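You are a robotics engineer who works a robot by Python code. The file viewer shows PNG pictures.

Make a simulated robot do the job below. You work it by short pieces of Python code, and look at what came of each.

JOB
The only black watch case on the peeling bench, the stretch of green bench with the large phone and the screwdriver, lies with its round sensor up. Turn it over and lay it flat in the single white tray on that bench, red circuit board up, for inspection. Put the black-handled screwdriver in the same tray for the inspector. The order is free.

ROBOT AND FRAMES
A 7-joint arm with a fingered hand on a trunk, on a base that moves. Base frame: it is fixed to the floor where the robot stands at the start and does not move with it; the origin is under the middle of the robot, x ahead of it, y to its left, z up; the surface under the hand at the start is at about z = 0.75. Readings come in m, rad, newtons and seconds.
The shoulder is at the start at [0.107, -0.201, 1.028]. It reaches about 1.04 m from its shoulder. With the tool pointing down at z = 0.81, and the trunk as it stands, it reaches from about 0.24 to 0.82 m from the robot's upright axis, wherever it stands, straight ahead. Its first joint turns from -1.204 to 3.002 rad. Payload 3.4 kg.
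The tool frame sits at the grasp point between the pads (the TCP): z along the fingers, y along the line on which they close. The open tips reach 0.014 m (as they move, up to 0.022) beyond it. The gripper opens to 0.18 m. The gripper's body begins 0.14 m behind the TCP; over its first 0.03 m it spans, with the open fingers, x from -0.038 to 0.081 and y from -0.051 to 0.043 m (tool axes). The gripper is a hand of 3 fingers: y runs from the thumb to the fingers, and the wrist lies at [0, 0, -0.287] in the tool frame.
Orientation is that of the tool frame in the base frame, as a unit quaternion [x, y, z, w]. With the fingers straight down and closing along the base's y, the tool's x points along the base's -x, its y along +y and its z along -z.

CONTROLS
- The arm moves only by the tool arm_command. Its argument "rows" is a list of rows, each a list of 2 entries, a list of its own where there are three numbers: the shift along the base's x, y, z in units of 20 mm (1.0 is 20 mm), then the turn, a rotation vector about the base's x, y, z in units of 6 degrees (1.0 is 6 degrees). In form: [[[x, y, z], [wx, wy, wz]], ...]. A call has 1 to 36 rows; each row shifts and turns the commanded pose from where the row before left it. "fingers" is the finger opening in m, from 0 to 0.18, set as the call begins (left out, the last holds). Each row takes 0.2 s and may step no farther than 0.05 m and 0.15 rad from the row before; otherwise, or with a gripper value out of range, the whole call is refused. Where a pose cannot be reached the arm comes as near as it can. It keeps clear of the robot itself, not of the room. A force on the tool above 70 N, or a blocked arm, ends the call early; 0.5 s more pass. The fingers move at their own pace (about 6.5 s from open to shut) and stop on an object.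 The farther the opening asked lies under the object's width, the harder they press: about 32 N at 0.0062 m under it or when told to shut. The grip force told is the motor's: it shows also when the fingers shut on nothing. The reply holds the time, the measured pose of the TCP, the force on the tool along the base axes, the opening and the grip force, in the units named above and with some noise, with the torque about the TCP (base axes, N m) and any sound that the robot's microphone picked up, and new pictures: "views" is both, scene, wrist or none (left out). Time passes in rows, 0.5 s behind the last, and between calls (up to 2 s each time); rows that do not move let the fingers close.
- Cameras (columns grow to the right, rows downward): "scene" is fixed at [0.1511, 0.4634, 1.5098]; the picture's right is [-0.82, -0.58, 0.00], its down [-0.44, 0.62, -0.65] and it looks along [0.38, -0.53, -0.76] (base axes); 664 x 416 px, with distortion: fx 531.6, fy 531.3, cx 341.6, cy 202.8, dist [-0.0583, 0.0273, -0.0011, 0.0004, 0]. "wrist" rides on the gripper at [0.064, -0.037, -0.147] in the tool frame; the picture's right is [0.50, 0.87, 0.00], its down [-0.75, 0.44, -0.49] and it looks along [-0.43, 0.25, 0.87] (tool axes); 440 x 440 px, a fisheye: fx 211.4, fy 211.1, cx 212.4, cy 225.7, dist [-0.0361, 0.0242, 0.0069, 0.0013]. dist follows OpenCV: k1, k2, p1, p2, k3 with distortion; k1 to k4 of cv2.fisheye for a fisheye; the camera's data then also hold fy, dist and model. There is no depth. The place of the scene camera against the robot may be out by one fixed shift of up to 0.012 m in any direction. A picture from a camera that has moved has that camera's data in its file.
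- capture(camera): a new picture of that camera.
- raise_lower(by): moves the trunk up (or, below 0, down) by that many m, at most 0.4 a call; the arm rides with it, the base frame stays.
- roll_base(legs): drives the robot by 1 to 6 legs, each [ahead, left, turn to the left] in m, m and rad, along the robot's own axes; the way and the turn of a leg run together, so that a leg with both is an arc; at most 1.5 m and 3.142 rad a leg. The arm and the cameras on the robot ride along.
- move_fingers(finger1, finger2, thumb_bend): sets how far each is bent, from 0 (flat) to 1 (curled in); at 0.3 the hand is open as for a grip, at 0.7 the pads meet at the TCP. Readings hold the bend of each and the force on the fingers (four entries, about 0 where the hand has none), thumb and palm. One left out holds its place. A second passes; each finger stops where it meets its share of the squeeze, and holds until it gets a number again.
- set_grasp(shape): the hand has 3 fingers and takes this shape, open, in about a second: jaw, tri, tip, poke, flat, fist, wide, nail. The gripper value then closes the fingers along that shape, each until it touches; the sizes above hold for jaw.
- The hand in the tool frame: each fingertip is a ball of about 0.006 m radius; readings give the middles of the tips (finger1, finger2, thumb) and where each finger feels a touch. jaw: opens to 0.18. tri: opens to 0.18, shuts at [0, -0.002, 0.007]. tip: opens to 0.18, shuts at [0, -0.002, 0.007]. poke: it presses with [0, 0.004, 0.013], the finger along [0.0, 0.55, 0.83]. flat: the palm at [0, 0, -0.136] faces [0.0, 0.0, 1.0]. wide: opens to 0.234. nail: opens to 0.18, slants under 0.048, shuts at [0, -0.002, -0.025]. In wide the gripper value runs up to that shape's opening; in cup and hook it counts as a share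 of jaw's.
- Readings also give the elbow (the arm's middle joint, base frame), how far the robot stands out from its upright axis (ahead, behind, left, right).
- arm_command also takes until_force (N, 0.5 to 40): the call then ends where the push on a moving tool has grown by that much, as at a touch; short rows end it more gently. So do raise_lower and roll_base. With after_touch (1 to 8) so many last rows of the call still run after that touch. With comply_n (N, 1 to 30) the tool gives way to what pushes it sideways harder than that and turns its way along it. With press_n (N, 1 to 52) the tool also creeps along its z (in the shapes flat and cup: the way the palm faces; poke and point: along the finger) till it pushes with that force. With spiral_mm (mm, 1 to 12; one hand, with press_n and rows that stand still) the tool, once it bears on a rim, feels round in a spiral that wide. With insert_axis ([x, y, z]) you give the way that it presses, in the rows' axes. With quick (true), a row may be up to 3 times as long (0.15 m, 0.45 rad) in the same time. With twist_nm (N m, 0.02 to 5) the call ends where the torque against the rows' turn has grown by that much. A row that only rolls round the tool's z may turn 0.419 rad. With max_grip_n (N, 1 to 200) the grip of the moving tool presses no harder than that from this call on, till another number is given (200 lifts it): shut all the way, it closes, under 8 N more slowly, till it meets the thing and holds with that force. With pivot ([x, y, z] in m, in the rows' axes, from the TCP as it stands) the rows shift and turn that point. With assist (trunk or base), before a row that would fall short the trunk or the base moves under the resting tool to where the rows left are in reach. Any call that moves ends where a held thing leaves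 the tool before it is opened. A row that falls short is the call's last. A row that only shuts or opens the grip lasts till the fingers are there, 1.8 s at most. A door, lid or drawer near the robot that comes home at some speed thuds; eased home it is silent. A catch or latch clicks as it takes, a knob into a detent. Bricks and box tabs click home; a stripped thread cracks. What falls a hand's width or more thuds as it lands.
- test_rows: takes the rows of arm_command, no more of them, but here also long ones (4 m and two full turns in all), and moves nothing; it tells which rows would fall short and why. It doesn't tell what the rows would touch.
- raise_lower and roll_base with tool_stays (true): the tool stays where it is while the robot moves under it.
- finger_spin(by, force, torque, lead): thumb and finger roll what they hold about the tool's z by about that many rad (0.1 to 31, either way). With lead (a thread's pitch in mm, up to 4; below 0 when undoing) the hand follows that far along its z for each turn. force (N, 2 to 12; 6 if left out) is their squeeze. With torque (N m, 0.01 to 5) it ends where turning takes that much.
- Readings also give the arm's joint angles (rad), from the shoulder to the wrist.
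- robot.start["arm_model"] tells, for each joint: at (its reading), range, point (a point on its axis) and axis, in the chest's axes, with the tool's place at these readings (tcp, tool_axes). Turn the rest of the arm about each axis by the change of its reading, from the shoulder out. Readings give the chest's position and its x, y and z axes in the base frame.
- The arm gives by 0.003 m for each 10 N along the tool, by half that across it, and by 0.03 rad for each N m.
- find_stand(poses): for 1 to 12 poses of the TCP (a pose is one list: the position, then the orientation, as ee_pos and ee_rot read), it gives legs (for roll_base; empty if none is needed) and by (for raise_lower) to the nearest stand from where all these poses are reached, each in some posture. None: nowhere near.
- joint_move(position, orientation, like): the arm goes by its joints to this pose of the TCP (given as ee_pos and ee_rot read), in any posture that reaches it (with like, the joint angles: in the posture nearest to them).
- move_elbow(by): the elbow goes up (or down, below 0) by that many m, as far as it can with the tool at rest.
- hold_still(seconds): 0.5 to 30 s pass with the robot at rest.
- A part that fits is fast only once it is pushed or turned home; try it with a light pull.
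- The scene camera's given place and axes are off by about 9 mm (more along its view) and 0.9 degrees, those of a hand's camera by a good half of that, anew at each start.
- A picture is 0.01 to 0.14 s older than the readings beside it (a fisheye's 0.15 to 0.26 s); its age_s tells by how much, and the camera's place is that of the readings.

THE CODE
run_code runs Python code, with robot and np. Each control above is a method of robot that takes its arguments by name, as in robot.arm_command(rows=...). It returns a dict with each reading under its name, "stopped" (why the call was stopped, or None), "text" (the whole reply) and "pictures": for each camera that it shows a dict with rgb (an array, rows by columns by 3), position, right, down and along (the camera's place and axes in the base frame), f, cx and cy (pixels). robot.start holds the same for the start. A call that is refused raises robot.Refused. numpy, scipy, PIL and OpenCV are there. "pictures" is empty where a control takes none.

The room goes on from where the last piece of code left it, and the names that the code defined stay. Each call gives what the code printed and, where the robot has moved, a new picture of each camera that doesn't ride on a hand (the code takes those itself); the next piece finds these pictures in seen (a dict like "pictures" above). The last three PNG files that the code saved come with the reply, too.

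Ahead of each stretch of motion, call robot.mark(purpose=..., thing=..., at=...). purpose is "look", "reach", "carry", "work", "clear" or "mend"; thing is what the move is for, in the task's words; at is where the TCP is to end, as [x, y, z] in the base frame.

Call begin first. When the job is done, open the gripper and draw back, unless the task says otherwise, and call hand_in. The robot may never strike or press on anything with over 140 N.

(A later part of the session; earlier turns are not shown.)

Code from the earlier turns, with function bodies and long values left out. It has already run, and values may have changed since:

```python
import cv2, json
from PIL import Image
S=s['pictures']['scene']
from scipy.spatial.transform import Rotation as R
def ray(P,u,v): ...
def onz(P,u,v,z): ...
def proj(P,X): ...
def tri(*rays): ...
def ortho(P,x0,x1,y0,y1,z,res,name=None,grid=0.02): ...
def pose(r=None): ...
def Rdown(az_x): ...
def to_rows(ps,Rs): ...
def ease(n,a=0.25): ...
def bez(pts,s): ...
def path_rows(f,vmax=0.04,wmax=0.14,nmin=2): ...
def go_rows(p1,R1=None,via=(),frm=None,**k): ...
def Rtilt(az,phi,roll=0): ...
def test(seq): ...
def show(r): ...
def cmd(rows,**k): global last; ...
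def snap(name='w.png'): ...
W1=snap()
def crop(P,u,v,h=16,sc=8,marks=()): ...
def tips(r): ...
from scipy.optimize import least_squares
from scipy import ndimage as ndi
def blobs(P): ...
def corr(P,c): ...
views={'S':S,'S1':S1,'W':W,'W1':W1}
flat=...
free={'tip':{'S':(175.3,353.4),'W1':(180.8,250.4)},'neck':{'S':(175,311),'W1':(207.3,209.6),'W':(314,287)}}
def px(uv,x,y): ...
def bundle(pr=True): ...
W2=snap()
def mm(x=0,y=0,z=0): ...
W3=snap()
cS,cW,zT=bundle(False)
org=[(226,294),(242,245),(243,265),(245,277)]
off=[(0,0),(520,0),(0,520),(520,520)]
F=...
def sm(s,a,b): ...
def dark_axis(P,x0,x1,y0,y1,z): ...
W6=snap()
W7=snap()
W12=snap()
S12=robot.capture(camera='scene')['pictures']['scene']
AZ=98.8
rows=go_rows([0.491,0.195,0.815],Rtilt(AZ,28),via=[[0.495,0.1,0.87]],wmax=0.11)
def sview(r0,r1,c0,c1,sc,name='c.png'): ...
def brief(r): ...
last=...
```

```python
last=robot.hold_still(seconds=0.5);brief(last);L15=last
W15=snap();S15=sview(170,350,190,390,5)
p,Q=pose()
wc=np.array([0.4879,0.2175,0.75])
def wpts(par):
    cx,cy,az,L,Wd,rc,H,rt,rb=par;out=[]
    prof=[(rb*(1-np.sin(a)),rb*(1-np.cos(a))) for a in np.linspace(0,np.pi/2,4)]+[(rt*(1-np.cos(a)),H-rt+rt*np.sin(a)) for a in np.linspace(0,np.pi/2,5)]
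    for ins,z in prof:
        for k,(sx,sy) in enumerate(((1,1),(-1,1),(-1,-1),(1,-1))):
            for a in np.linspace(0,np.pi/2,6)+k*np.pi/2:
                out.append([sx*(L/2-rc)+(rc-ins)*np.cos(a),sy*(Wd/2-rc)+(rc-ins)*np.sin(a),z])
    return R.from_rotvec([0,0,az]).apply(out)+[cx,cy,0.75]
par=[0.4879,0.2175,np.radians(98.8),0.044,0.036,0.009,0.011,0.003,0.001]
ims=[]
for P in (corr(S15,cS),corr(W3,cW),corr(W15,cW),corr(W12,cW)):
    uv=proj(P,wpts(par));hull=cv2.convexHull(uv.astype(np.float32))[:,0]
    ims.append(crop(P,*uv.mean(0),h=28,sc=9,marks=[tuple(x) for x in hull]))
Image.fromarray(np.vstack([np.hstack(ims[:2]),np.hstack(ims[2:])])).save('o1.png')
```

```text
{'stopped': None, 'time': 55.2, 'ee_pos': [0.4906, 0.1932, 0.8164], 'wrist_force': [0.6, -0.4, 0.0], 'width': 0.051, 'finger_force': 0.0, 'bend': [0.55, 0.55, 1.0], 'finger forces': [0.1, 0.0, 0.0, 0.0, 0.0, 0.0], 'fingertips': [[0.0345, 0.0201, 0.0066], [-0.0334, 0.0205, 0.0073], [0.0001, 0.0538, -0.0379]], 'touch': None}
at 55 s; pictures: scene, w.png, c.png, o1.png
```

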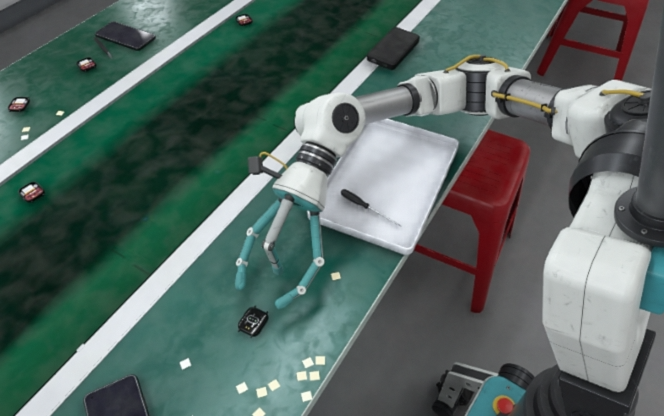

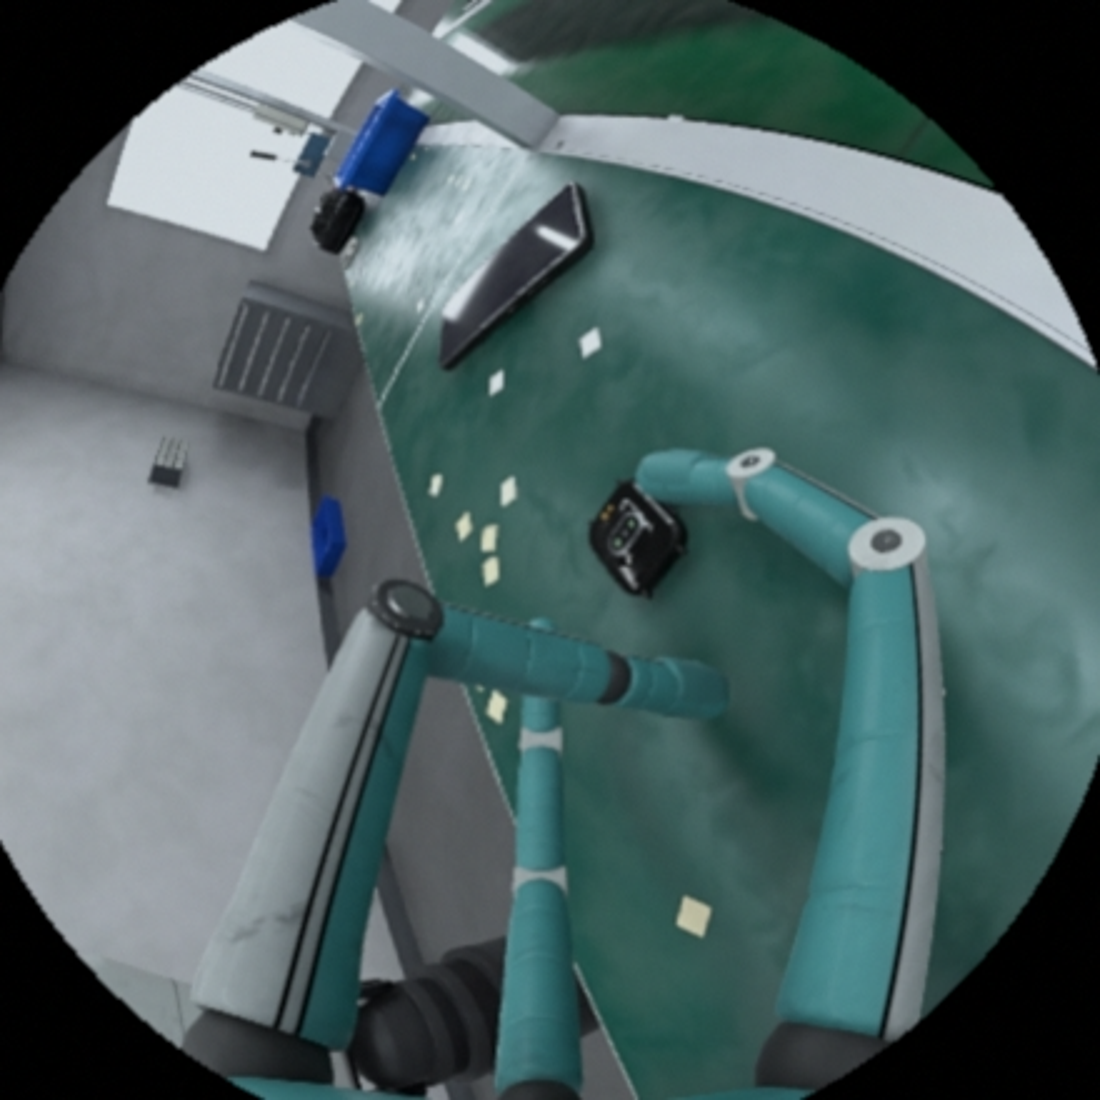

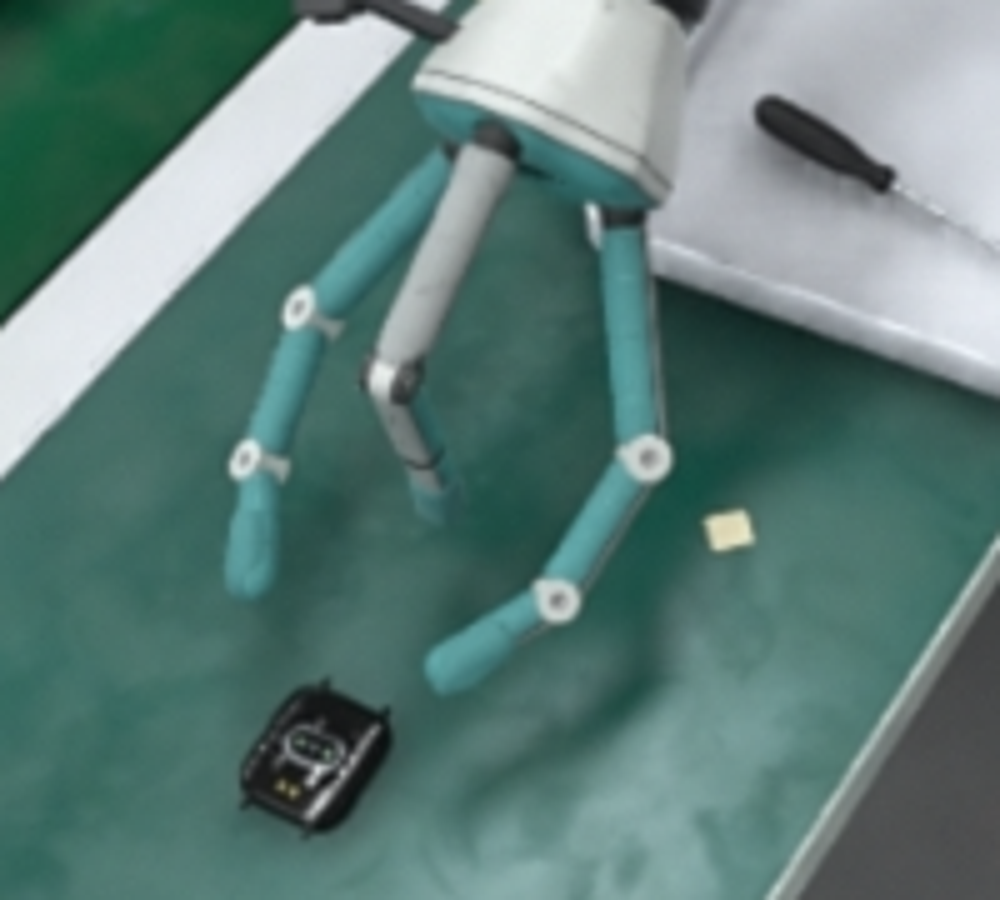

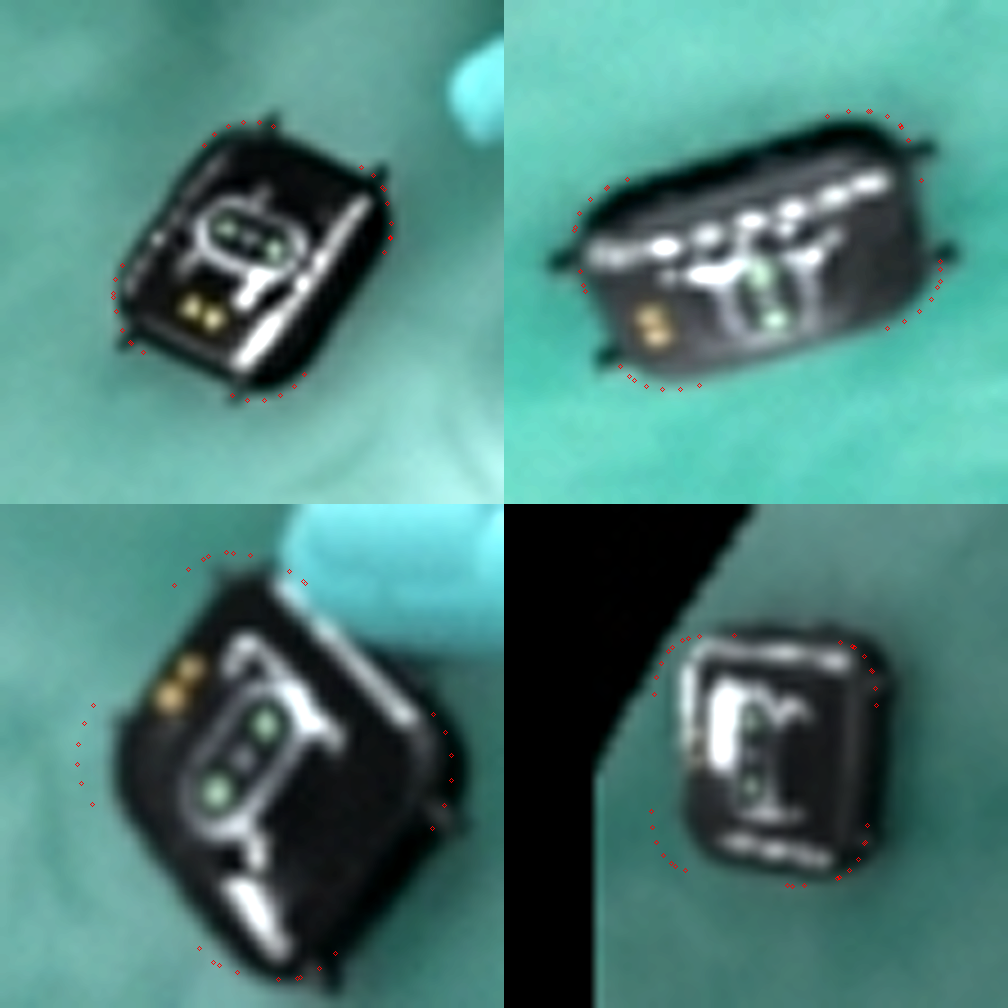

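```python
def match(P,X,tol=5):
    b=blobs(P);uv=proj(corr(P,cW),X)[0];d=np.linalg.norm(b[:,:2]-uv,axis=1);i=d.argmin()
    return (tuple(b[i,:2]),d[i],b[i,2]) if d[i]<tol and b[i,2]<190 else None
flat['i']={'S':(241.41,387.42)};flat['j']={'S':(261.19,391.72)};flat['k']={'S':(307.56,362.14)};flat['l']={'S':(319.78,359.87)}
XF={k:onz(corr(views[list(v)[0]],cS if list(v)[0][0]=='S' else cW),*v[list(v)[0]],zT) for k,v in flat.items()}
for nm,P in (('W15',W15),('W6',W6),('W12',W12),('W7',W7)):
    views[nm]=P
    for k,X in XF.items():
        m=match(P,X)
        if m: print(nm,k,np.round(m[0],1),round(m[1],1),m[2]);flat[k][nm]=m[0]
views['W3']=W3;views['S15']=S15
for k,v in F.items():
    free[k]={nm:(org[i][0]+(v[i][0]-off[i][0])/10-.5,org[i][1]+(v[i][1]-off[i][1])/10-.5) for i,nm in enumerate(('S','W1','W2','W3'))}
o15=np.round(proj(corr(W15,cW),wpts(par)).mean(0))-28;o12=np.round(proj(corr(W12,cW),wpts(par)).mean(0))-28
for k,uv in (('sensor',(242,758)),('gold',(181,684)),('lug far right',(456,826)),('lug near right',(336,986))): free[k]['W15']=tuple(o15+(np.array(uv)-[0,504])/9-.5)
free['sensor']['W12']=tuple(o12+(np.array((752,753))-504)/9-.5)
cS,cW,zT=bundle(False)
T=tips(L15);rowsim=[]
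for P in (corr(W15,cW),corr(S15,cS)):
    uv=proj(P,T);rad=0.006*P['f']/np.linalg.norm(T-P['position'],axis=1)
    rowsim.append(np.hstack([crop(P,*uv[i],h=20,sc=8,marks=[(*uv[i],rad[i])]) for i in range(3)]))
Image.fromarray(np.vstack(rowsim)).save('c.png')
```

```text
W15 a [276.9 366.1] 3.0 159.0
W15 b [235.7 136.6] 2.8 71.0
W15 c [195.9 227.9] 2.6 64.0
W15 g [198.1 152.6] 2.4 47.0
W15 h [173.9 193.4] 2.1 35.0
W15 i [202.9 196.1] 2.6 63.0
W15 j [195.2 214.9] 2.4 62.0
W15 l [198.3 281.9] 2.6 76.0
W6 a [190.4 294.2] 1.8 85.0
W6 b [ 26.9 179.4] 2.2 76.0
W6 c [ 60.4 265.1] 1.9 51.0
W6 d [ 79.3 283. ] 1.9 48.0
W6 e [ 85.9 291.4] 1.8 33.0
W6 f [ 70.7 288.2] 1.4 45.0
W6 g [  7.3 210.7] 2.1 55.0
W6 j [ 54.  258.6] 4.1 10.0
W6 k [ 90.9 285.9] 1.9 53.0
W6 l [ 98.9 293.7] 2.0 44.0
W12 a [ 91.2 184.1] 3.2 99.0
W12 d [  8.3 180.6] 2.7 41.0
W12 e [ 12.3 190.7] 2.7 36.0
W12 f [  1.9 189.7] 2.4 34.0
W12 k [ 16.  182.3] 2.6 48.0
W12 l [ 21.2 192.1] 2.6 44.0
W7 a [186.  337.4] 1.8 85.0
W7 k [ 76.4 321.7] 4.6 13.0
W7 l [ 82.6 328.5] 1.9 48.0
S [ 0.0018  0.0057  0.0073 -0.0043  0.0026 -0.0078] W [ 0.0004 -0.0018  0.0054  0.0002 -0.0171 -0.0088] [0.0006 0.0007 0.0008 0.0022 0.002  0.0021] z 0.7493332543438536 0.0008374904478375864 cost 44.27792942448457
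tip [0.5463 0.3261 0.7516] [0.0012 0.001  0.0017]
neck [0.5973 0.2777 0.7559] [0.001  0.0009 0.0017]
lug far left [0.4948 0.2432 0.7531] [0.0012 0.0007 0.0013]
lug near left [0.4726 0.2395 0.7535] [0.0012 0.0008 0.0013]
lug far right [0.5023 0.1954 0.7532] [0.0009 0.0007 0.0011]
lug near right [0.4801 0.1917 0.7534] [0.001  0.0007 0.0011]
gold [0.4847 0.2325 0.7587] [0.001  0.0007 0.0011]
sensor [0.4874 0.2174 0.7598] [0.0009 0.0007 0.001 ]
at 55 s; pictures: c.png
```

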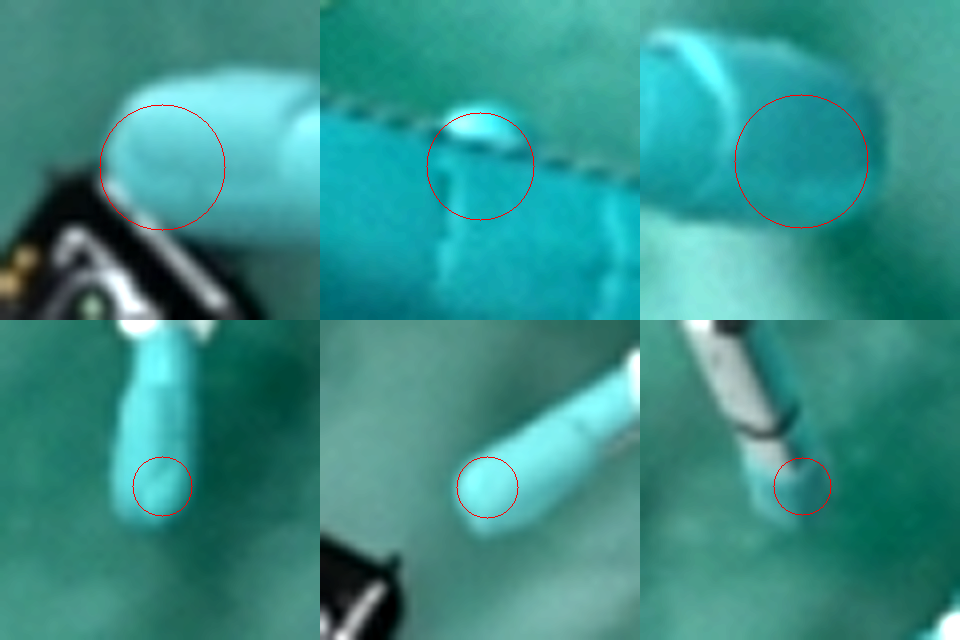

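```python
p,Q=pose(L15)
for n,a,b in (('th knuckle',(405,607),(388,382)),('th j3',(617,678),(421,460)),('f1 knuckle',(886,541),(312,314)),('f1 j3',(750,463),(258,463)),('f2 knuckle',(540,880),(648,458))):
    X,e=tri(ray(corr(W15,cW),a[0]/2.5-.5,a[1]/2.5-.5),ray(corr(S15,cS),190+b[0]/5-.5,170+b[1]/5-.5));print(n,Q.inv().apply(X-p),e[0])
o,d=ray(corr(W15,cW),405/2.5-.5,602/2.5-.5);o=Q.inv().apply(o-p);d=Q.inv().apply(d);print(o+d*(0.009-o[0])/d[0])
par=np.array([0.4874,0.2174,np.radians(99),0.042,0.035,0.009,0.0095,0.003,0.001])
Vs=[corr(S,cS),corr(W1,cW),corr(W2,cW),corr(W3,cW),corr(W15,cW),corr(W12,cW)]
E=[]
for P in Vs:
    uv=proj(P,wpts(par));c=uv.mean(0);im=P['rgb'].astype(float);g=im[...,1]
    hull=cv2.convexHull(uv.astype(np.float32));pts=[]
    for a in np.linspace(0,2*np.pi,72,endpoint=False):
        dd=np.array([np.cos(a),np.sin(a)]);ts=np.arange(3,40,0.2)
        t0=[t for t in ts if cv2.pointPolygonTest(hull,tuple(map(float,c+t*dd)),False)>0][-1]
        ts=np.arange(t0-3,t0+3,0.1);v=ndi.map_coordinates(g,[(c[1]+ts*dd[1]),(c[0]+ts*dd[0])],order=3)
        gr=np.gradient(ndi.gaussian_filter1d(v,4));i=gr.argmax()
        if 3<i<len(ts)-4 and gr[i]>1: pts.append(c+ts[i]*dd)
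    E.append(np.array(pts))
def sres(x):
    r=[]
    for i,(P,e) in enumerate(zip(Vs,E)):
        uv=proj(P,wpts(x[:9]))+x[9+2*i:11+2*i]
        from scipy.spatial import ConvexHull
        eq=ConvexHull(uv).equations;r.append((e@eq[:,:2].T+eq[:,2]).max(1))
    return np.concatenate(r+[x[9:]*0.7])
o=least_squares(sres,np.r_[par,np.zeros(12)],x_scale=np.r_[[0.001]*2,0.02,[0.001]*6,[1]*12],loss='cauchy',f_scale=0.3)
print(o.x,np.degrees(o.x[2]));wpar=o.x[:9]
```

```text
th knuckle [ 0.0025 -0.0297 -0.0614] 0.0017815903529238932
th j3 [ 0.001   0.0222 -0.0462] 0.0005867341643413643
f1 knuckle [ 0.0626  0.0327 -0.0734] 0.0023137644855158695
f1 j3 [ 0.0556  0.0281 -0.0237] 0.0021317567829407347
f2 knuckle [-0.0598  0.0366 -0.0727] 0.0020312415488035343
[ 0.009  -0.031  -0.0659]
[ 0.4874  0.2178  1.7264  0.0434  0.0374  0.0103  0.0096  0.0054  0.001
 -0.073  -0.1079 -0.7392  0.2789  0.3154  0.1094 -0.3304  0.0488  1.359
 -0.1439  1.2699 -0.061 ] 98.91333207433443
at 55 s; pictures: none, as the robot has not moved
```

```python
AZ=98.9;PH1=37
pin_t=np.array([0,0.0135,0.007]);ax=np.array([np.cos(np.radians(AZ)),np.sin(np.radians(AZ)),0])
pin_w=np.array([0.4874,0.2176,0.756])-0.005*ax
Rg=Rtilt(AZ,PH1,180);pg=pin_w-Rg.apply(pin_t);print(pg)
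robot.mark(purpose='reach',thing='black watch case',at=pg.tolist())
p0=np.array([0.4909,0.1939,0.8158]);R0=pose()[1];e0=(R0*Rtilt(98.8,28).inv()).as_rotvec()
p1=pg+[0,0,0.018]
rows=path_rows(lambda s:(p0+(p1-p0)*np.array([s,s,sm(s,0.55,1.0)]),R.from_rotvec(e0*(1-s))*Rtilt(AZ,28+(PH1-28)*sm(s,0,0.5),180*s)),wmax=0.148)
t=robot.test_rows(rows=rows+[mm(z=-20)]);print(len(rows),t['text'])
if 'every row' in t['text']:
    last=robot.move_fingers(finger1=0.58,finger2=0.58)
    cmd(rows)
W16=snap();L16=last;S16=sview(220,370,190,360,6)
```

```text
[0.4903 0.1991 0.7494]
29 every row is in reach
fingertips at the last pose, as now bent (base frame): [[0.455, 0.211, 0.76], [0.522, 0.221, 0.759], [0.491, 0.201, 0.814]]
time: 62.2
ee_pos: [0.49, 0.1993, 0.7686]
ee_rot: [-0.068, 0.893, 0.444, -0.036]
wrist_force: [-0.3, -0.4, 0.6]
ft_torque: [-0.02, -0.01, -0.03]
width: 0.0507
finger_force: 0.1
shape: fingers
bend: [0.57, 0.57, 1.0]
finger forces: [0.0, 0.0, 0.1, 0.0, 0.0, 0.0]
fingertips: [[0.0317, 0.018, 0.0065], [-0.0308, 0.017, 0.0066], [0.0001, 0.0538, -0.0379]]
joint angles: [1.74, 0.545, -1.735, 1.82, -1.112, 0.595, 2.339]
elbow: [0.4491, -0.3721, 0.9813]
joints allow a turn about the tool's z of: [2.793, -5.411]
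trunk travel left (down, up): [-0.14, 0.402]
robot x, y, heading: [-0.0003, 0.0003, -0.001]
stands out: [0.636, 0.255, 0.235, 0.446]
chest position: [0.0932, -0.0043, 1.0334]
chest axes: [[0.9557, 0.0009, -0.2945], [0.0, 1.0, 0.0032], [0.2945, -0.003, 0.9557]]
at 62 s; pictures: scene, w.png, c.png
```

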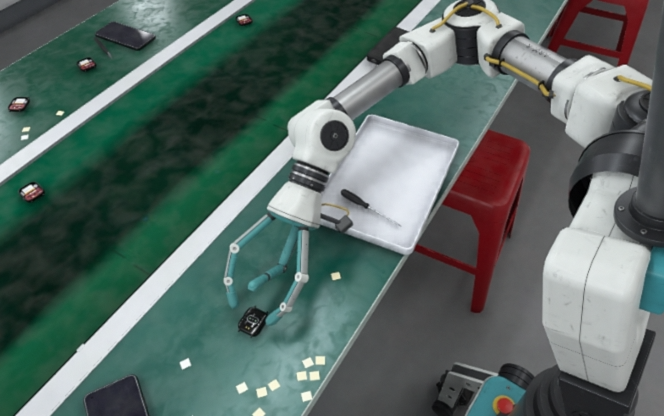

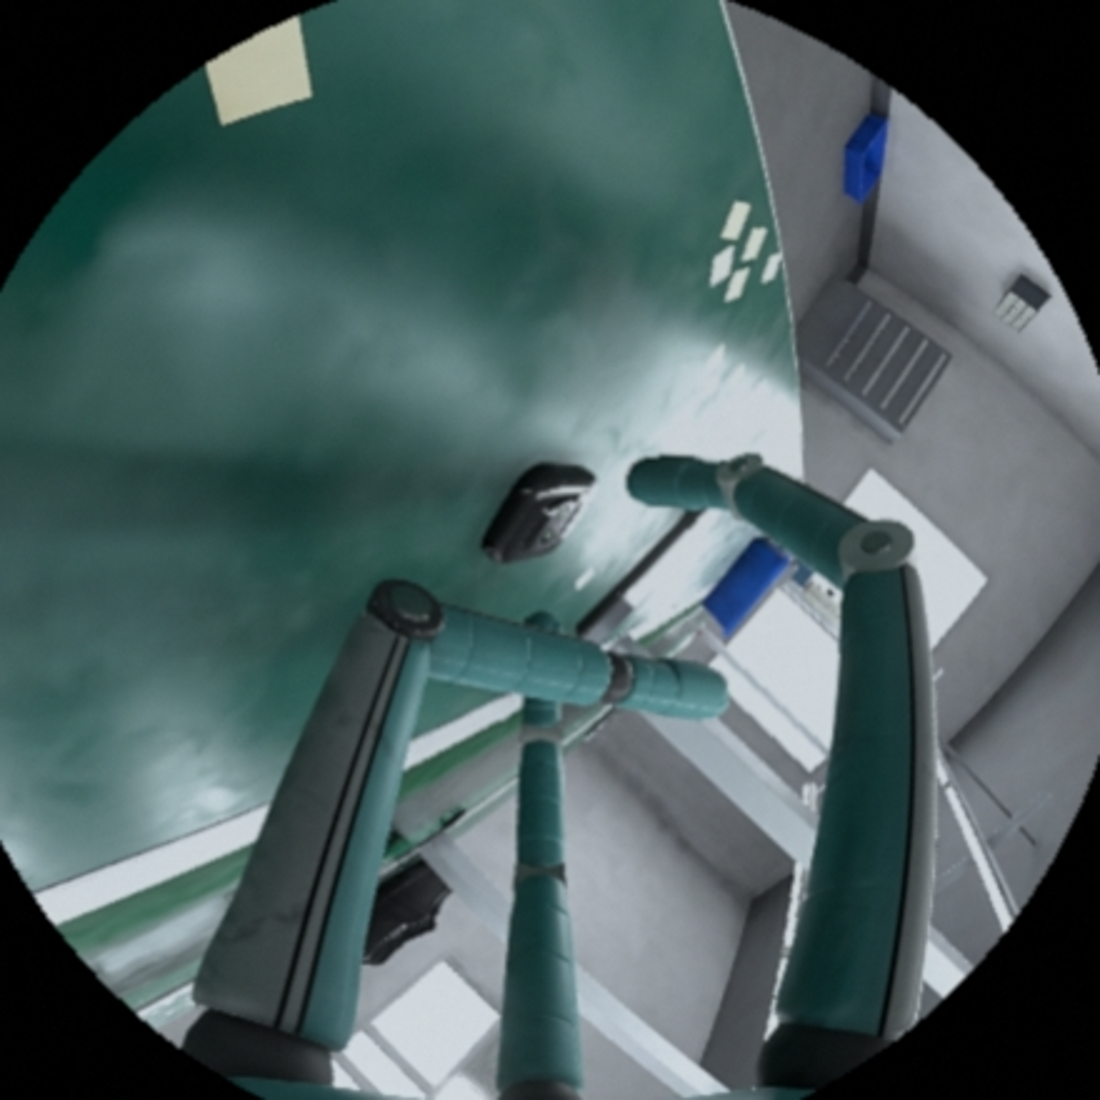

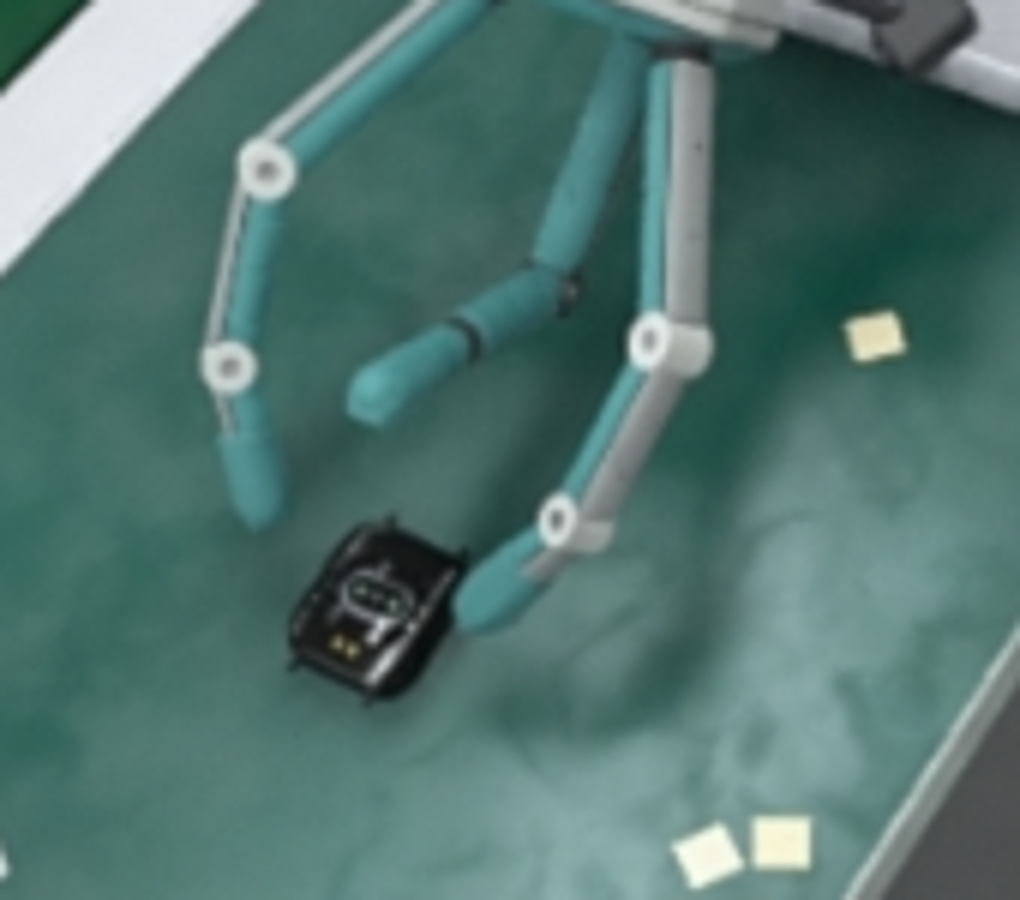

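```python
def overlay(P,pts,r,h=40,sc=9):
    uv=proj(P,pts);hull=cv2.convexHull(uv.astype(np.float32))[:,0]
    T=tips(r);tu=proj(P,T);rad=0.006*P['f']/np.linalg.norm(T-P['position'],axis=1)
    return crop(P,*uv.mean(0),h=h,sc=sc,marks=[tuple(x) for x in hull]+[(*tu[i],rad[i]) for i in range(2)])
Image.fromarray(np.hstack([overlay(corr(W16,cW),wpts(wpar),last,sc=7),overlay(corr(S16,cS),wpts(wpar),last,sc=7)])).save('o1.png')
cmd([mm(z=-4),mm(z=-5),mm(z=-4),mm(z=-3)]+[mm(z=-1)]*11+[mm(z=2.2)],until_force=2.5,after_touch=1,max_grip_n=5)
W17=snap();L17=last;S17=robot.capture(camera='scene')['pictures']['scene'];print(tips(last))
Image.fromarray(np.hstack([overlay(corr(W17,cW),wpts(wpar),last,sc=7),overlay(corr(S17,cS),wpts(wpar),last,sc=7)])).save('o2.png')
```

```text
time: 66.2
ee_pos: [0.4899, 0.1981, 0.7489]
ee_rot: [-0.068, 0.893, 0.444, -0.036]
wrist_force: [0.3, 0.4, 1.0]
ft_torque: [0.05, -0.01, 0.01]
width: 0.0518
finger_force: 0.6
shape: fingers
bend: [0.57, 0.57, 1.0]
finger forces: [0.7, 0.6, 0.0, 0.0, 0.0, 0.1]
fingertips: [[0.0313, 0.016, 0.0082], [-0.0308, 0.0168, 0.0076], [0.0001, 0.0538, -0.0379]]
touch: [[0.0335, 0.0132, 0.0143], [-0.033, 0.0139, 0.0149], -]
joint angles: [1.703, 0.539, -1.745, 1.805, -1.124, 0.579, 2.311]
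elbow: [0.4474, -0.3715, 0.9684]
joints allow a turn about the tool's z of: [2.793, -5.411]
a touch in row 14; it went on from row 16
trunk travel left (down, up): [-0.14, 0.402]
robot x, y, heading: [-0.0003, 0.0003, -0.001]
stands out: [0.635, 0.255, 0.235, 0.446]
chest position: [0.0918, -0.0028, 1.0345]
chest axes: [[0.9557, 0.0009, -0.2944], [0.0, 1.0, 0.0031], [0.2944, -0.003, 0.9557]]
[[0.4565 0.2093 0.7568]
 [0.5179 0.2188 0.7576]
 [0.4897 0.2003 0.8147]]
at 66 s; pictures: scene, o1.png, w.png, o2.png
```

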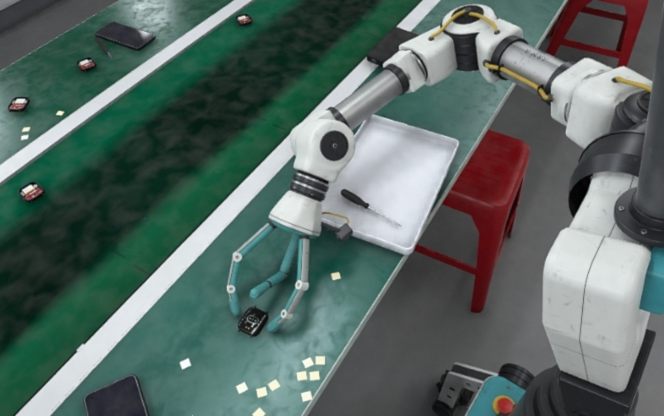

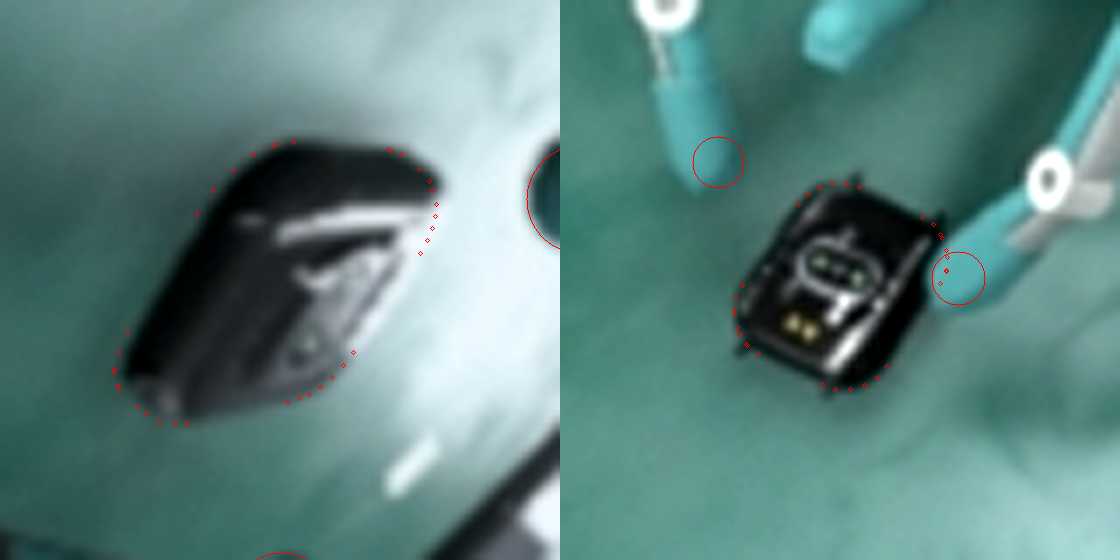

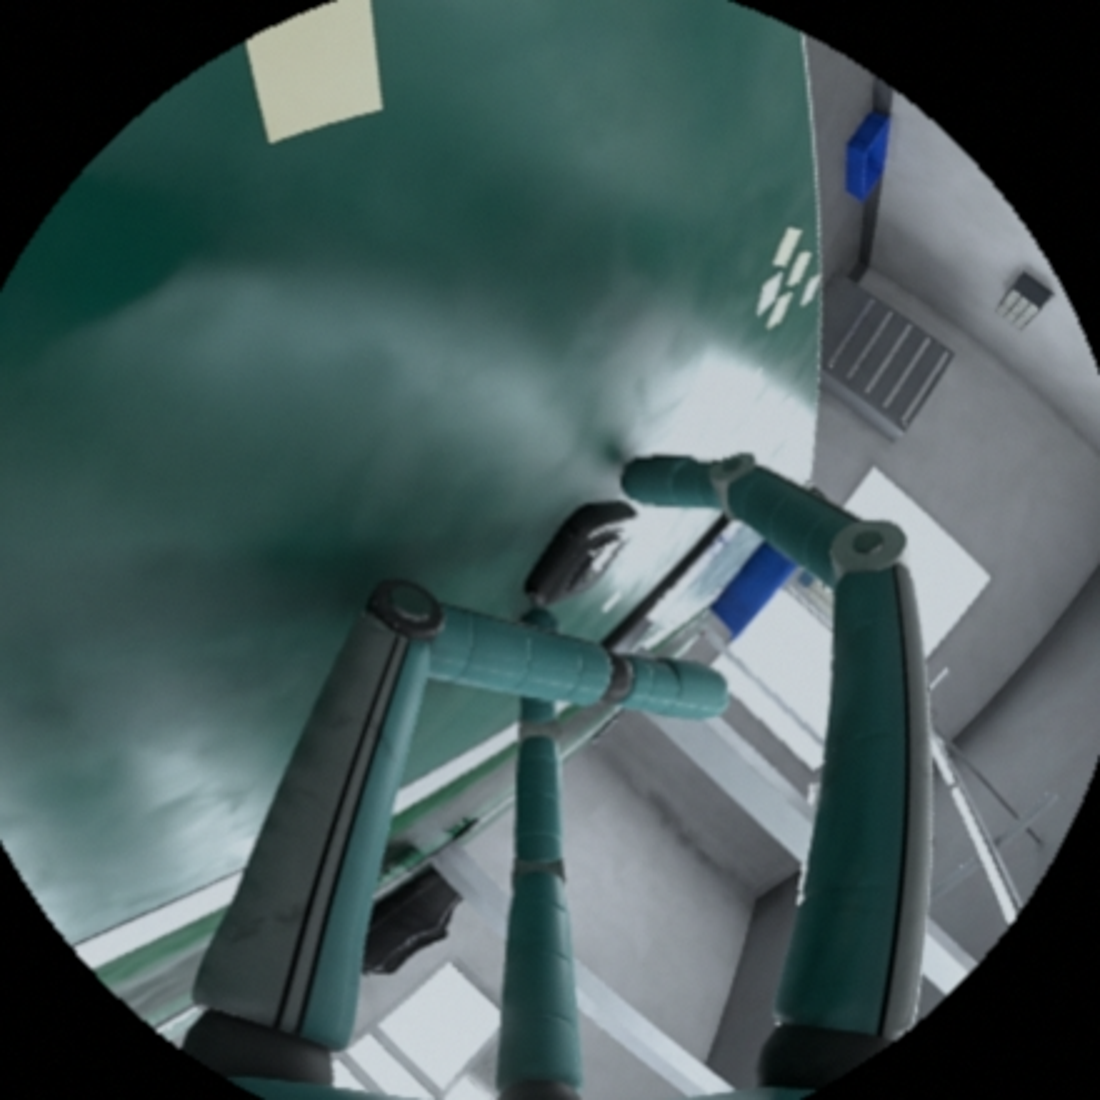

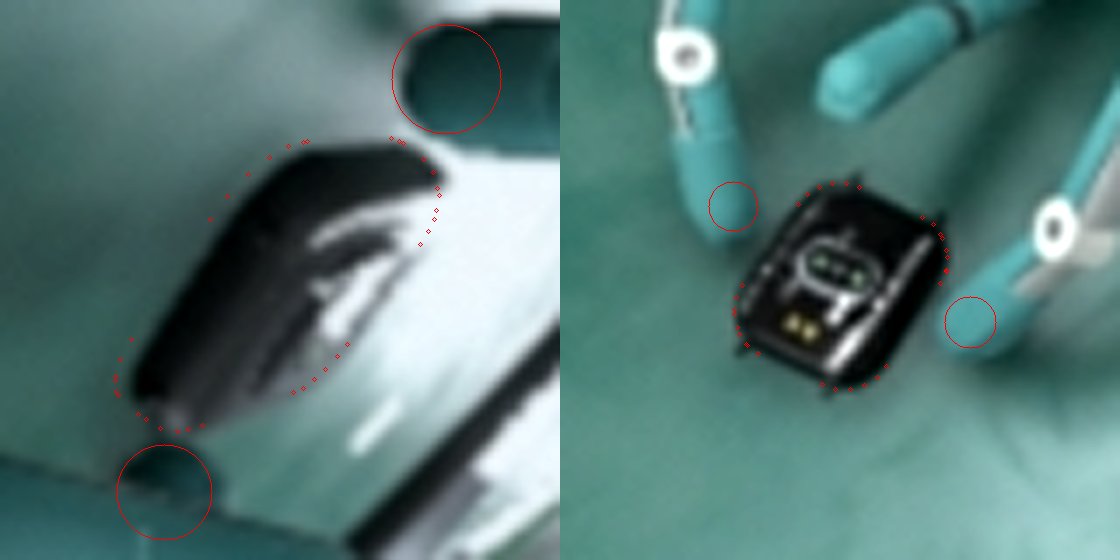

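```python
def world(r):
    p,Q=pose(r);print('tips',tips(r)[:2].round(4).tolist())
    if r.get('touch'): print('touch',[ (p+Q.apply(t)).round(4).tolist() if t is not None and not isinstance(t,str) else None for t in r['touch']])
last=robot.arm_command(rows=[mm(z=1.7)]);brief(last)
last=robot.move_fingers(finger1=0.67,finger2=0.67);brief(last)
last=robot.hold_still(seconds=1.0);brief(last);world(last)
def both(name='o2.png',pts=None,h=40,sc=7):
    Wn=snap();Sn=robot.capture(camera='scene')['pictures']['scene'];pts=wpts(wpar) if pts is None else pts
    Image.fromarray(np.hstack([overlay(corr(Wn,cW),pts,last,h=h,sc=sc),overlay(corr(Sn,cS),pts,last,h=h,sc=sc)])).save(name);return Wn,Sn
W18,S18=both();L18=last
```

```text
{'stopped': None, 'time': 66.9, 'ee_pos': [0.4903, 0.199, 0.7495], 'wrist_force': [-0.5, 0.3, 1.2], 'width': 0.0526, 'finger_force': 0.6, 'bend': [0.58, 0.58, 1.0], 'finger forces': [0.6, 0.5, 0.0, 0.1, 0.0, 0.0], 'fingertips': [[0.03, 0.0144, 0.008], [-0.0314, 0.0149, 0.0076], [0.0001, 0.0538, -0.0379]], 'touch': [[0.0324, 0.0117, 0.0149], [-0.0335, 0.0116, 0.015], None]}
{'stopped': None, 'time': 67.7, 'ee_pos': [0.4904, 0.199, 0.7495], 'wrist_force': [-0.3, 0.1, 0.0], 'width': 0.0506, 'finger_force': 0.1, 'bend': [0.59, 0.59, 1.0], 'finger forces': [0.1, 0.0, 0.0, 0.1, 0.0, 0.1], 'fingertips': [[0.0272, 0.0158, 0.0091], [-0.026, 0.0164, 0.0092], [0.0001, 0.0538, -0.0379]], 'touch': None}
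{'stopped': None, 'time': 68.7, 'ee_pos': [0.4904, 0.1991, 0.7496], 'wrist_force': [-0.1, 0.3, -0.2], 'width': 0.0506, 'finger_force': 0.1, 'bend': [0.59, 0.59, 1.0], 'finger forces': [0.1, 0.0, 0.1, 0.1, 0.0, 0.1], 'fingertips': [[0.0272, 0.0158, 0.0091], [-0.026, 0.0164, 0.0092], [0.0001, 0.0538, -0.0379]], 'touch': None}
tips [[0.461, 0.2115, 0.7568], [0.5135, 0.2201, 0.757]]
at 69 s; pictures: scene, w.png, o2.png
```

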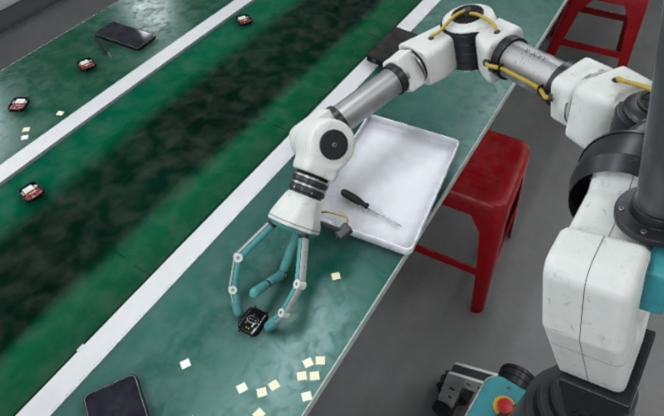

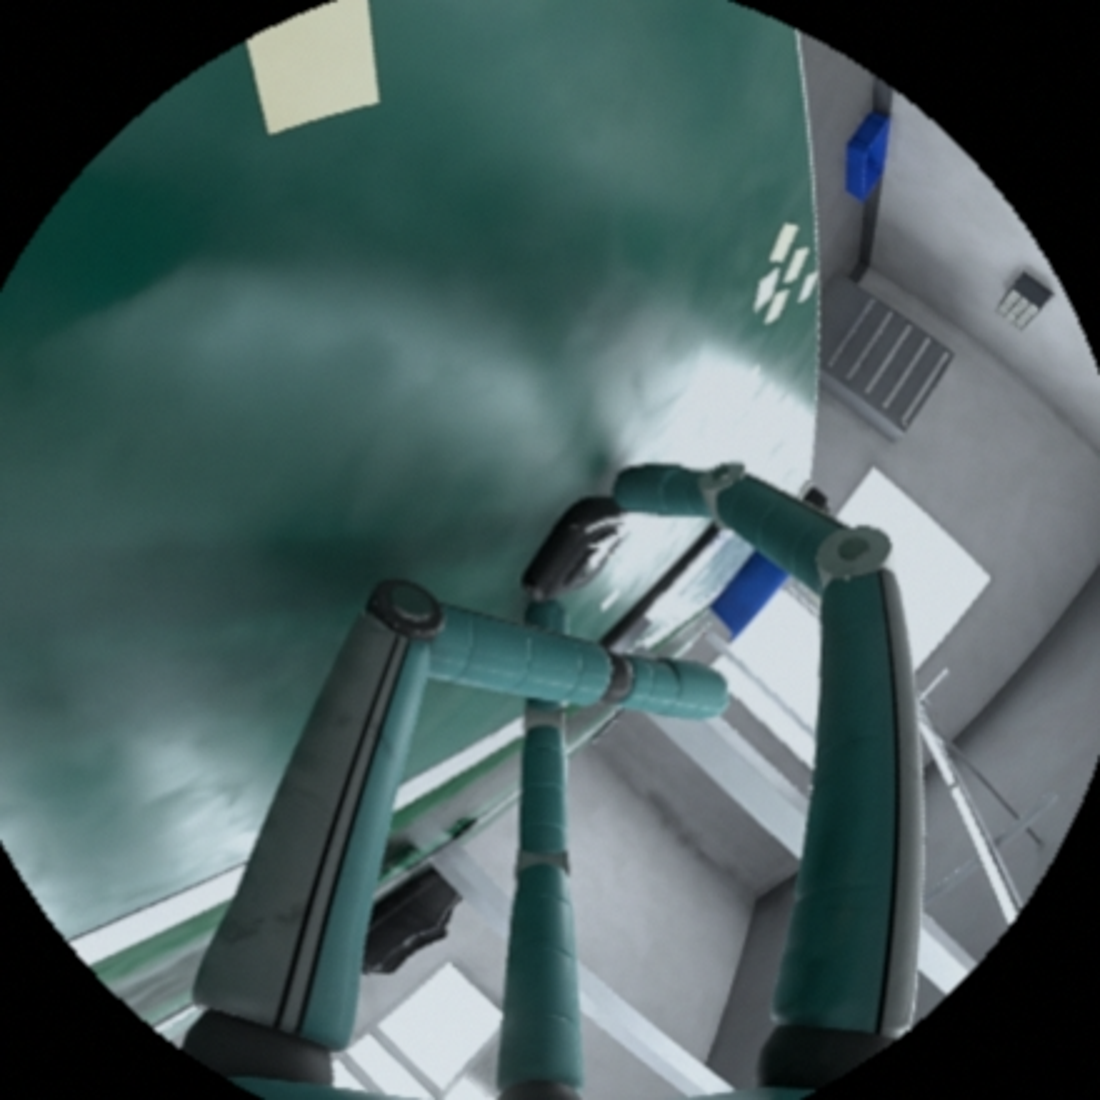

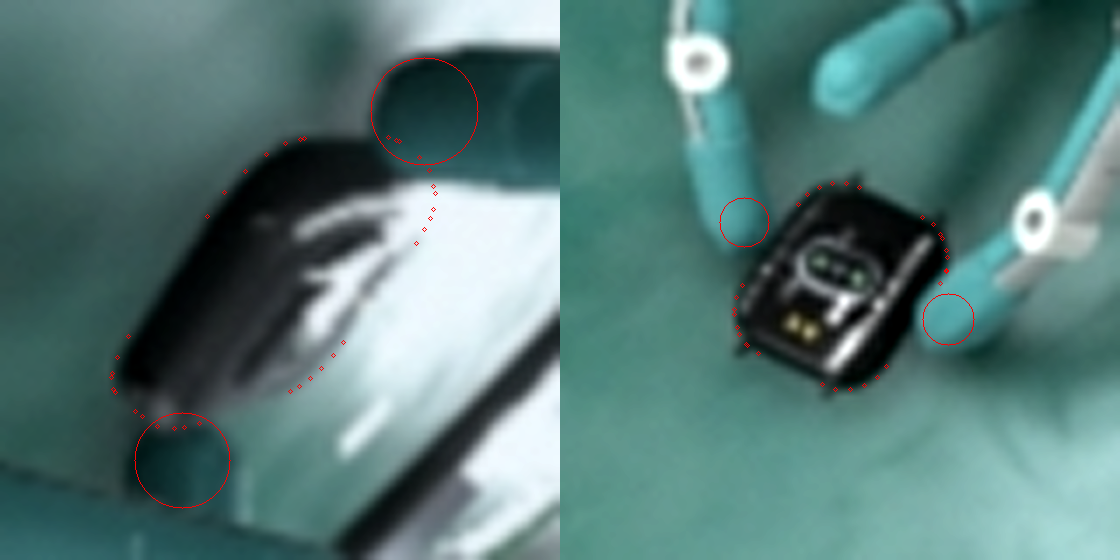

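```python
last=robot.arm_command(rows=[mm(0.6,-2,1.0)]);brief(last)
last=robot.move_fingers(finger1=0.68,finger2=0.68);print(last['text'])
last=robot.hold_still(seconds=0.7);brief(last);world(last)
W19,S19=both();L19=last
```

```text
{'stopped': None, 'time': 69.2, 'ee_pos': [0.4917, 0.1973, 0.7502], 'wrist_force': [0.2, 0.8, 0.8], 'width': 0.0506, 'finger_force': 0.0, 'bend': [0.59, 0.59, 1.0], 'finger forces': [0.0, 0.0, 0.0, 0.0, 0.1, 0.1], 'fingertips': [[0.0272, 0.0158, 0.0091], [-0.026, 0.0164, 0.0092], [0.0001, 0.0538, -0.0379]], 'touch': None}
time: 70.1
ee_pos: [0.4912, 0.1979, 0.7521]
ee_rot: [-0.068, 0.893, 0.444, -0.036]
wrist_force: [-0.5, 1.0, 1.2]
mean force: [-0.31, 0.3, 0.72]
ft_torque: [0.05, 0.03, 0.02]
width: 0.0516
finger_force: 2.1
shape: fingers
bend: [0.6, 0.6, 1.0]
finger forces: [1.7, 1.9, 0.0, 0.0, 0.1, 0.0]
fingertips: [[0.0242, 0.0129, 0.0095], [-0.0238, 0.0133, 0.0084], [0.0001, 0.0538, -0.0379]]
touch: [[0.0193, 0.0126, 0.0096], [-0.0199, 0.0135, 0.0097], -]
joint angles: [1.707, 0.545, -1.742, 1.806, -1.121, 0.585, 2.311]
elbow: [0.4464, -0.3736, 0.969]
trunk travel left (down, up): [-0.14, 0.402]
robot x, y, heading: [-0.0003, 0.0003, -0.001]
stands out: [0.635, 0.255, 0.235, 0.447]
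chest position: [0.0918, -0.0027, 1.0345]
chest axes: [[0.9557, 0.0009, -0.2943], [0.0, 1.0, 0.003], [0.2943, -0.0029, 0.9557]]
{'stopped': None, 'time': 70.8, 'ee_pos': [0.4911, 0.1978, 0.7519], 'wrist_force': [-0.1, 1.0, 1.9], 'width': 0.0514, 'finger_force': 1.8, 'bend': [0.6, 0.6, 1.0], 'finger forces': [1.9, 2.3, 0.1, 0.0, 0.0, 0.1], 'fingertips': [[0.0242, 0.0129, 0.0095], [-0.024, 0.0139, 0.0099], [0.0001, 0.0538, -0.0379]], 'touch': [[0.0201, 0.0134, 0.0103], [-0.0211, 0.0133, 0.0113], None]}
tips [[0.4648, 0.2093, 0.7566], [0.5123, 0.2176, 0.7569]]
touch [[0.4688, 0.2108, 0.7565], [0.5094, 0.2179, 0.7556], None]
at 71 s; pictures: scene, w.png, o2.png
```

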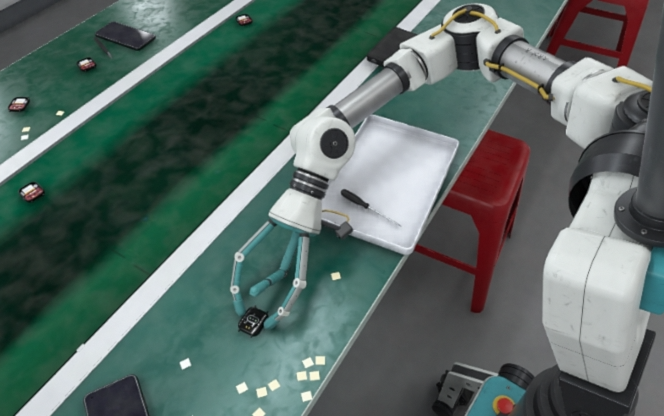

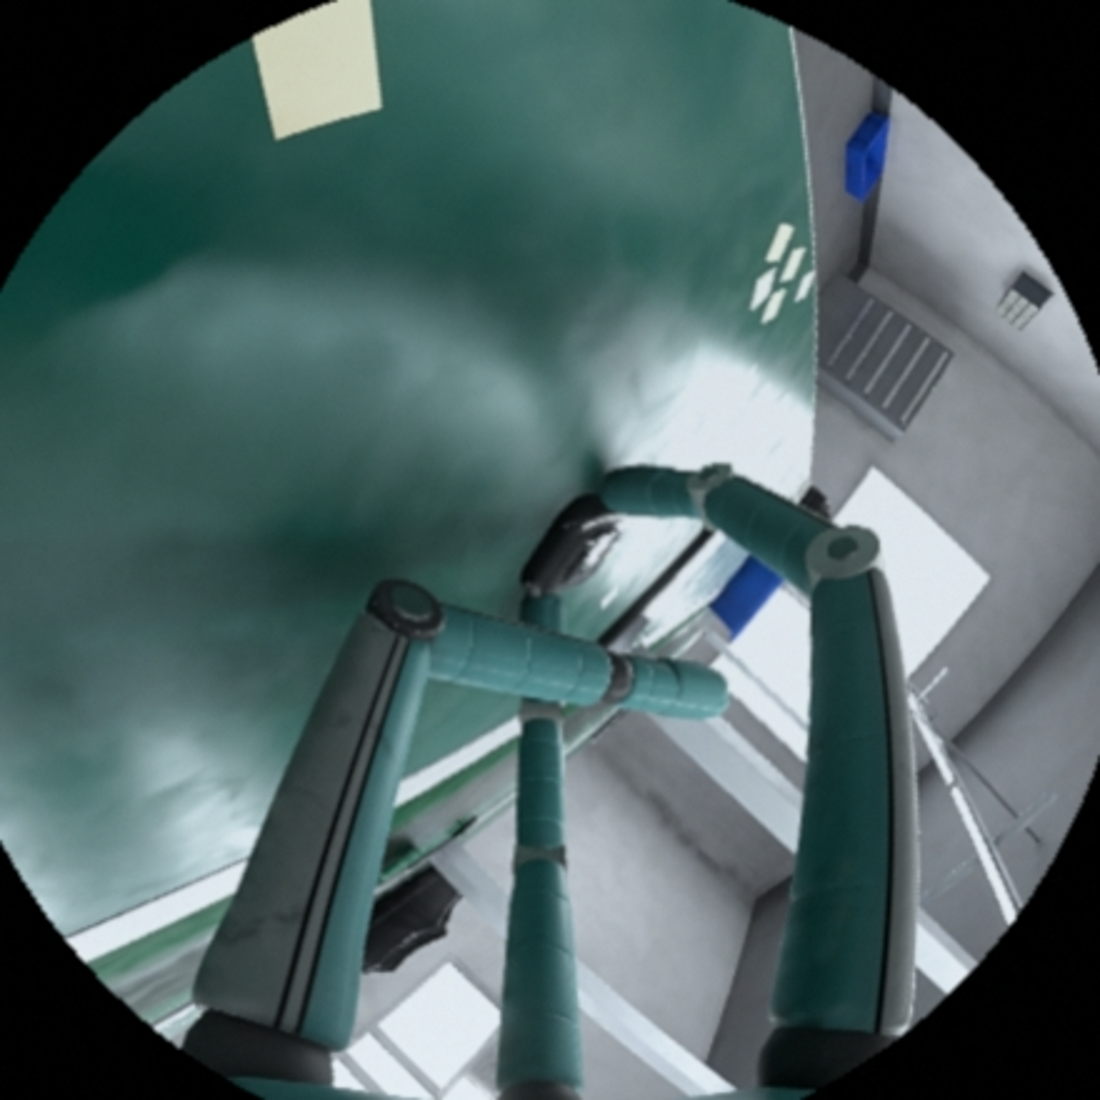

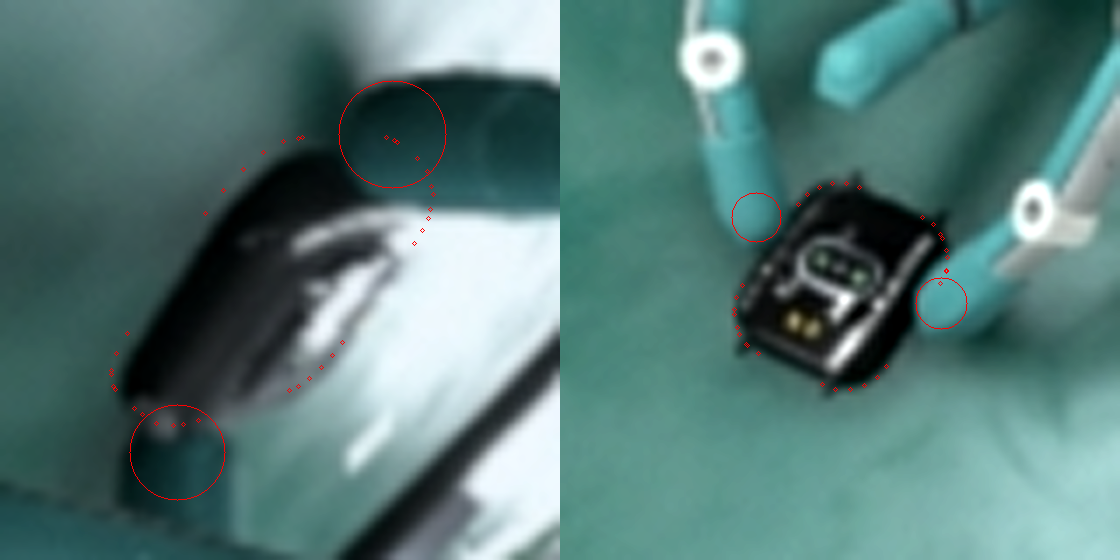

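```python
pG,QG=np.array([0.4912,0.1977,0.7512]),pose()[1]
wt=QG.inv().apply(wpts(wpar)-pG)
def held(): p,Q=pose();return p+Q.apply(wt)
robot.mark(purpose='carry',thing='black watch case',at=[0.475,-0.165,0.78])
last=robot.arm_command(rows=[mm(z=3),mm(z=5),mm(z=5),mm(z=3)]);brief(last);world(last)
W20,S20=both(pts=held());L20=last
```

```text
{'stopped': None, 'time': 72.0, 'ee_pos': [0.4915, 0.197, 0.7677], 'wrist_force': [-0.1, 0.1, -0.5], 'width': 0.0521, 'finger_force': 1.9, 'bend': [0.61, 0.61, 1.0], 'finger forces': [1.6, 1.6, 0.0, 0.0, 0.0, 0.0], 'fingertips': [[0.0239, 0.0119, 0.0086], [-0.023, 0.0121, 0.0093], [0.0001, 0.0538, -0.0379]], 'touch': [[0.0189, 0.0124, 0.0091], [-0.0193, 0.0119, 0.0093], None]}
tips [[0.4657, 0.2072, 0.7721], [0.512, 0.2151, 0.7716]]
touch [[0.4706, 0.2087, 0.7721], [0.5083, 0.2144, 0.7715], None]
at 72 s; pictures: scene, w.png, o2.png
```

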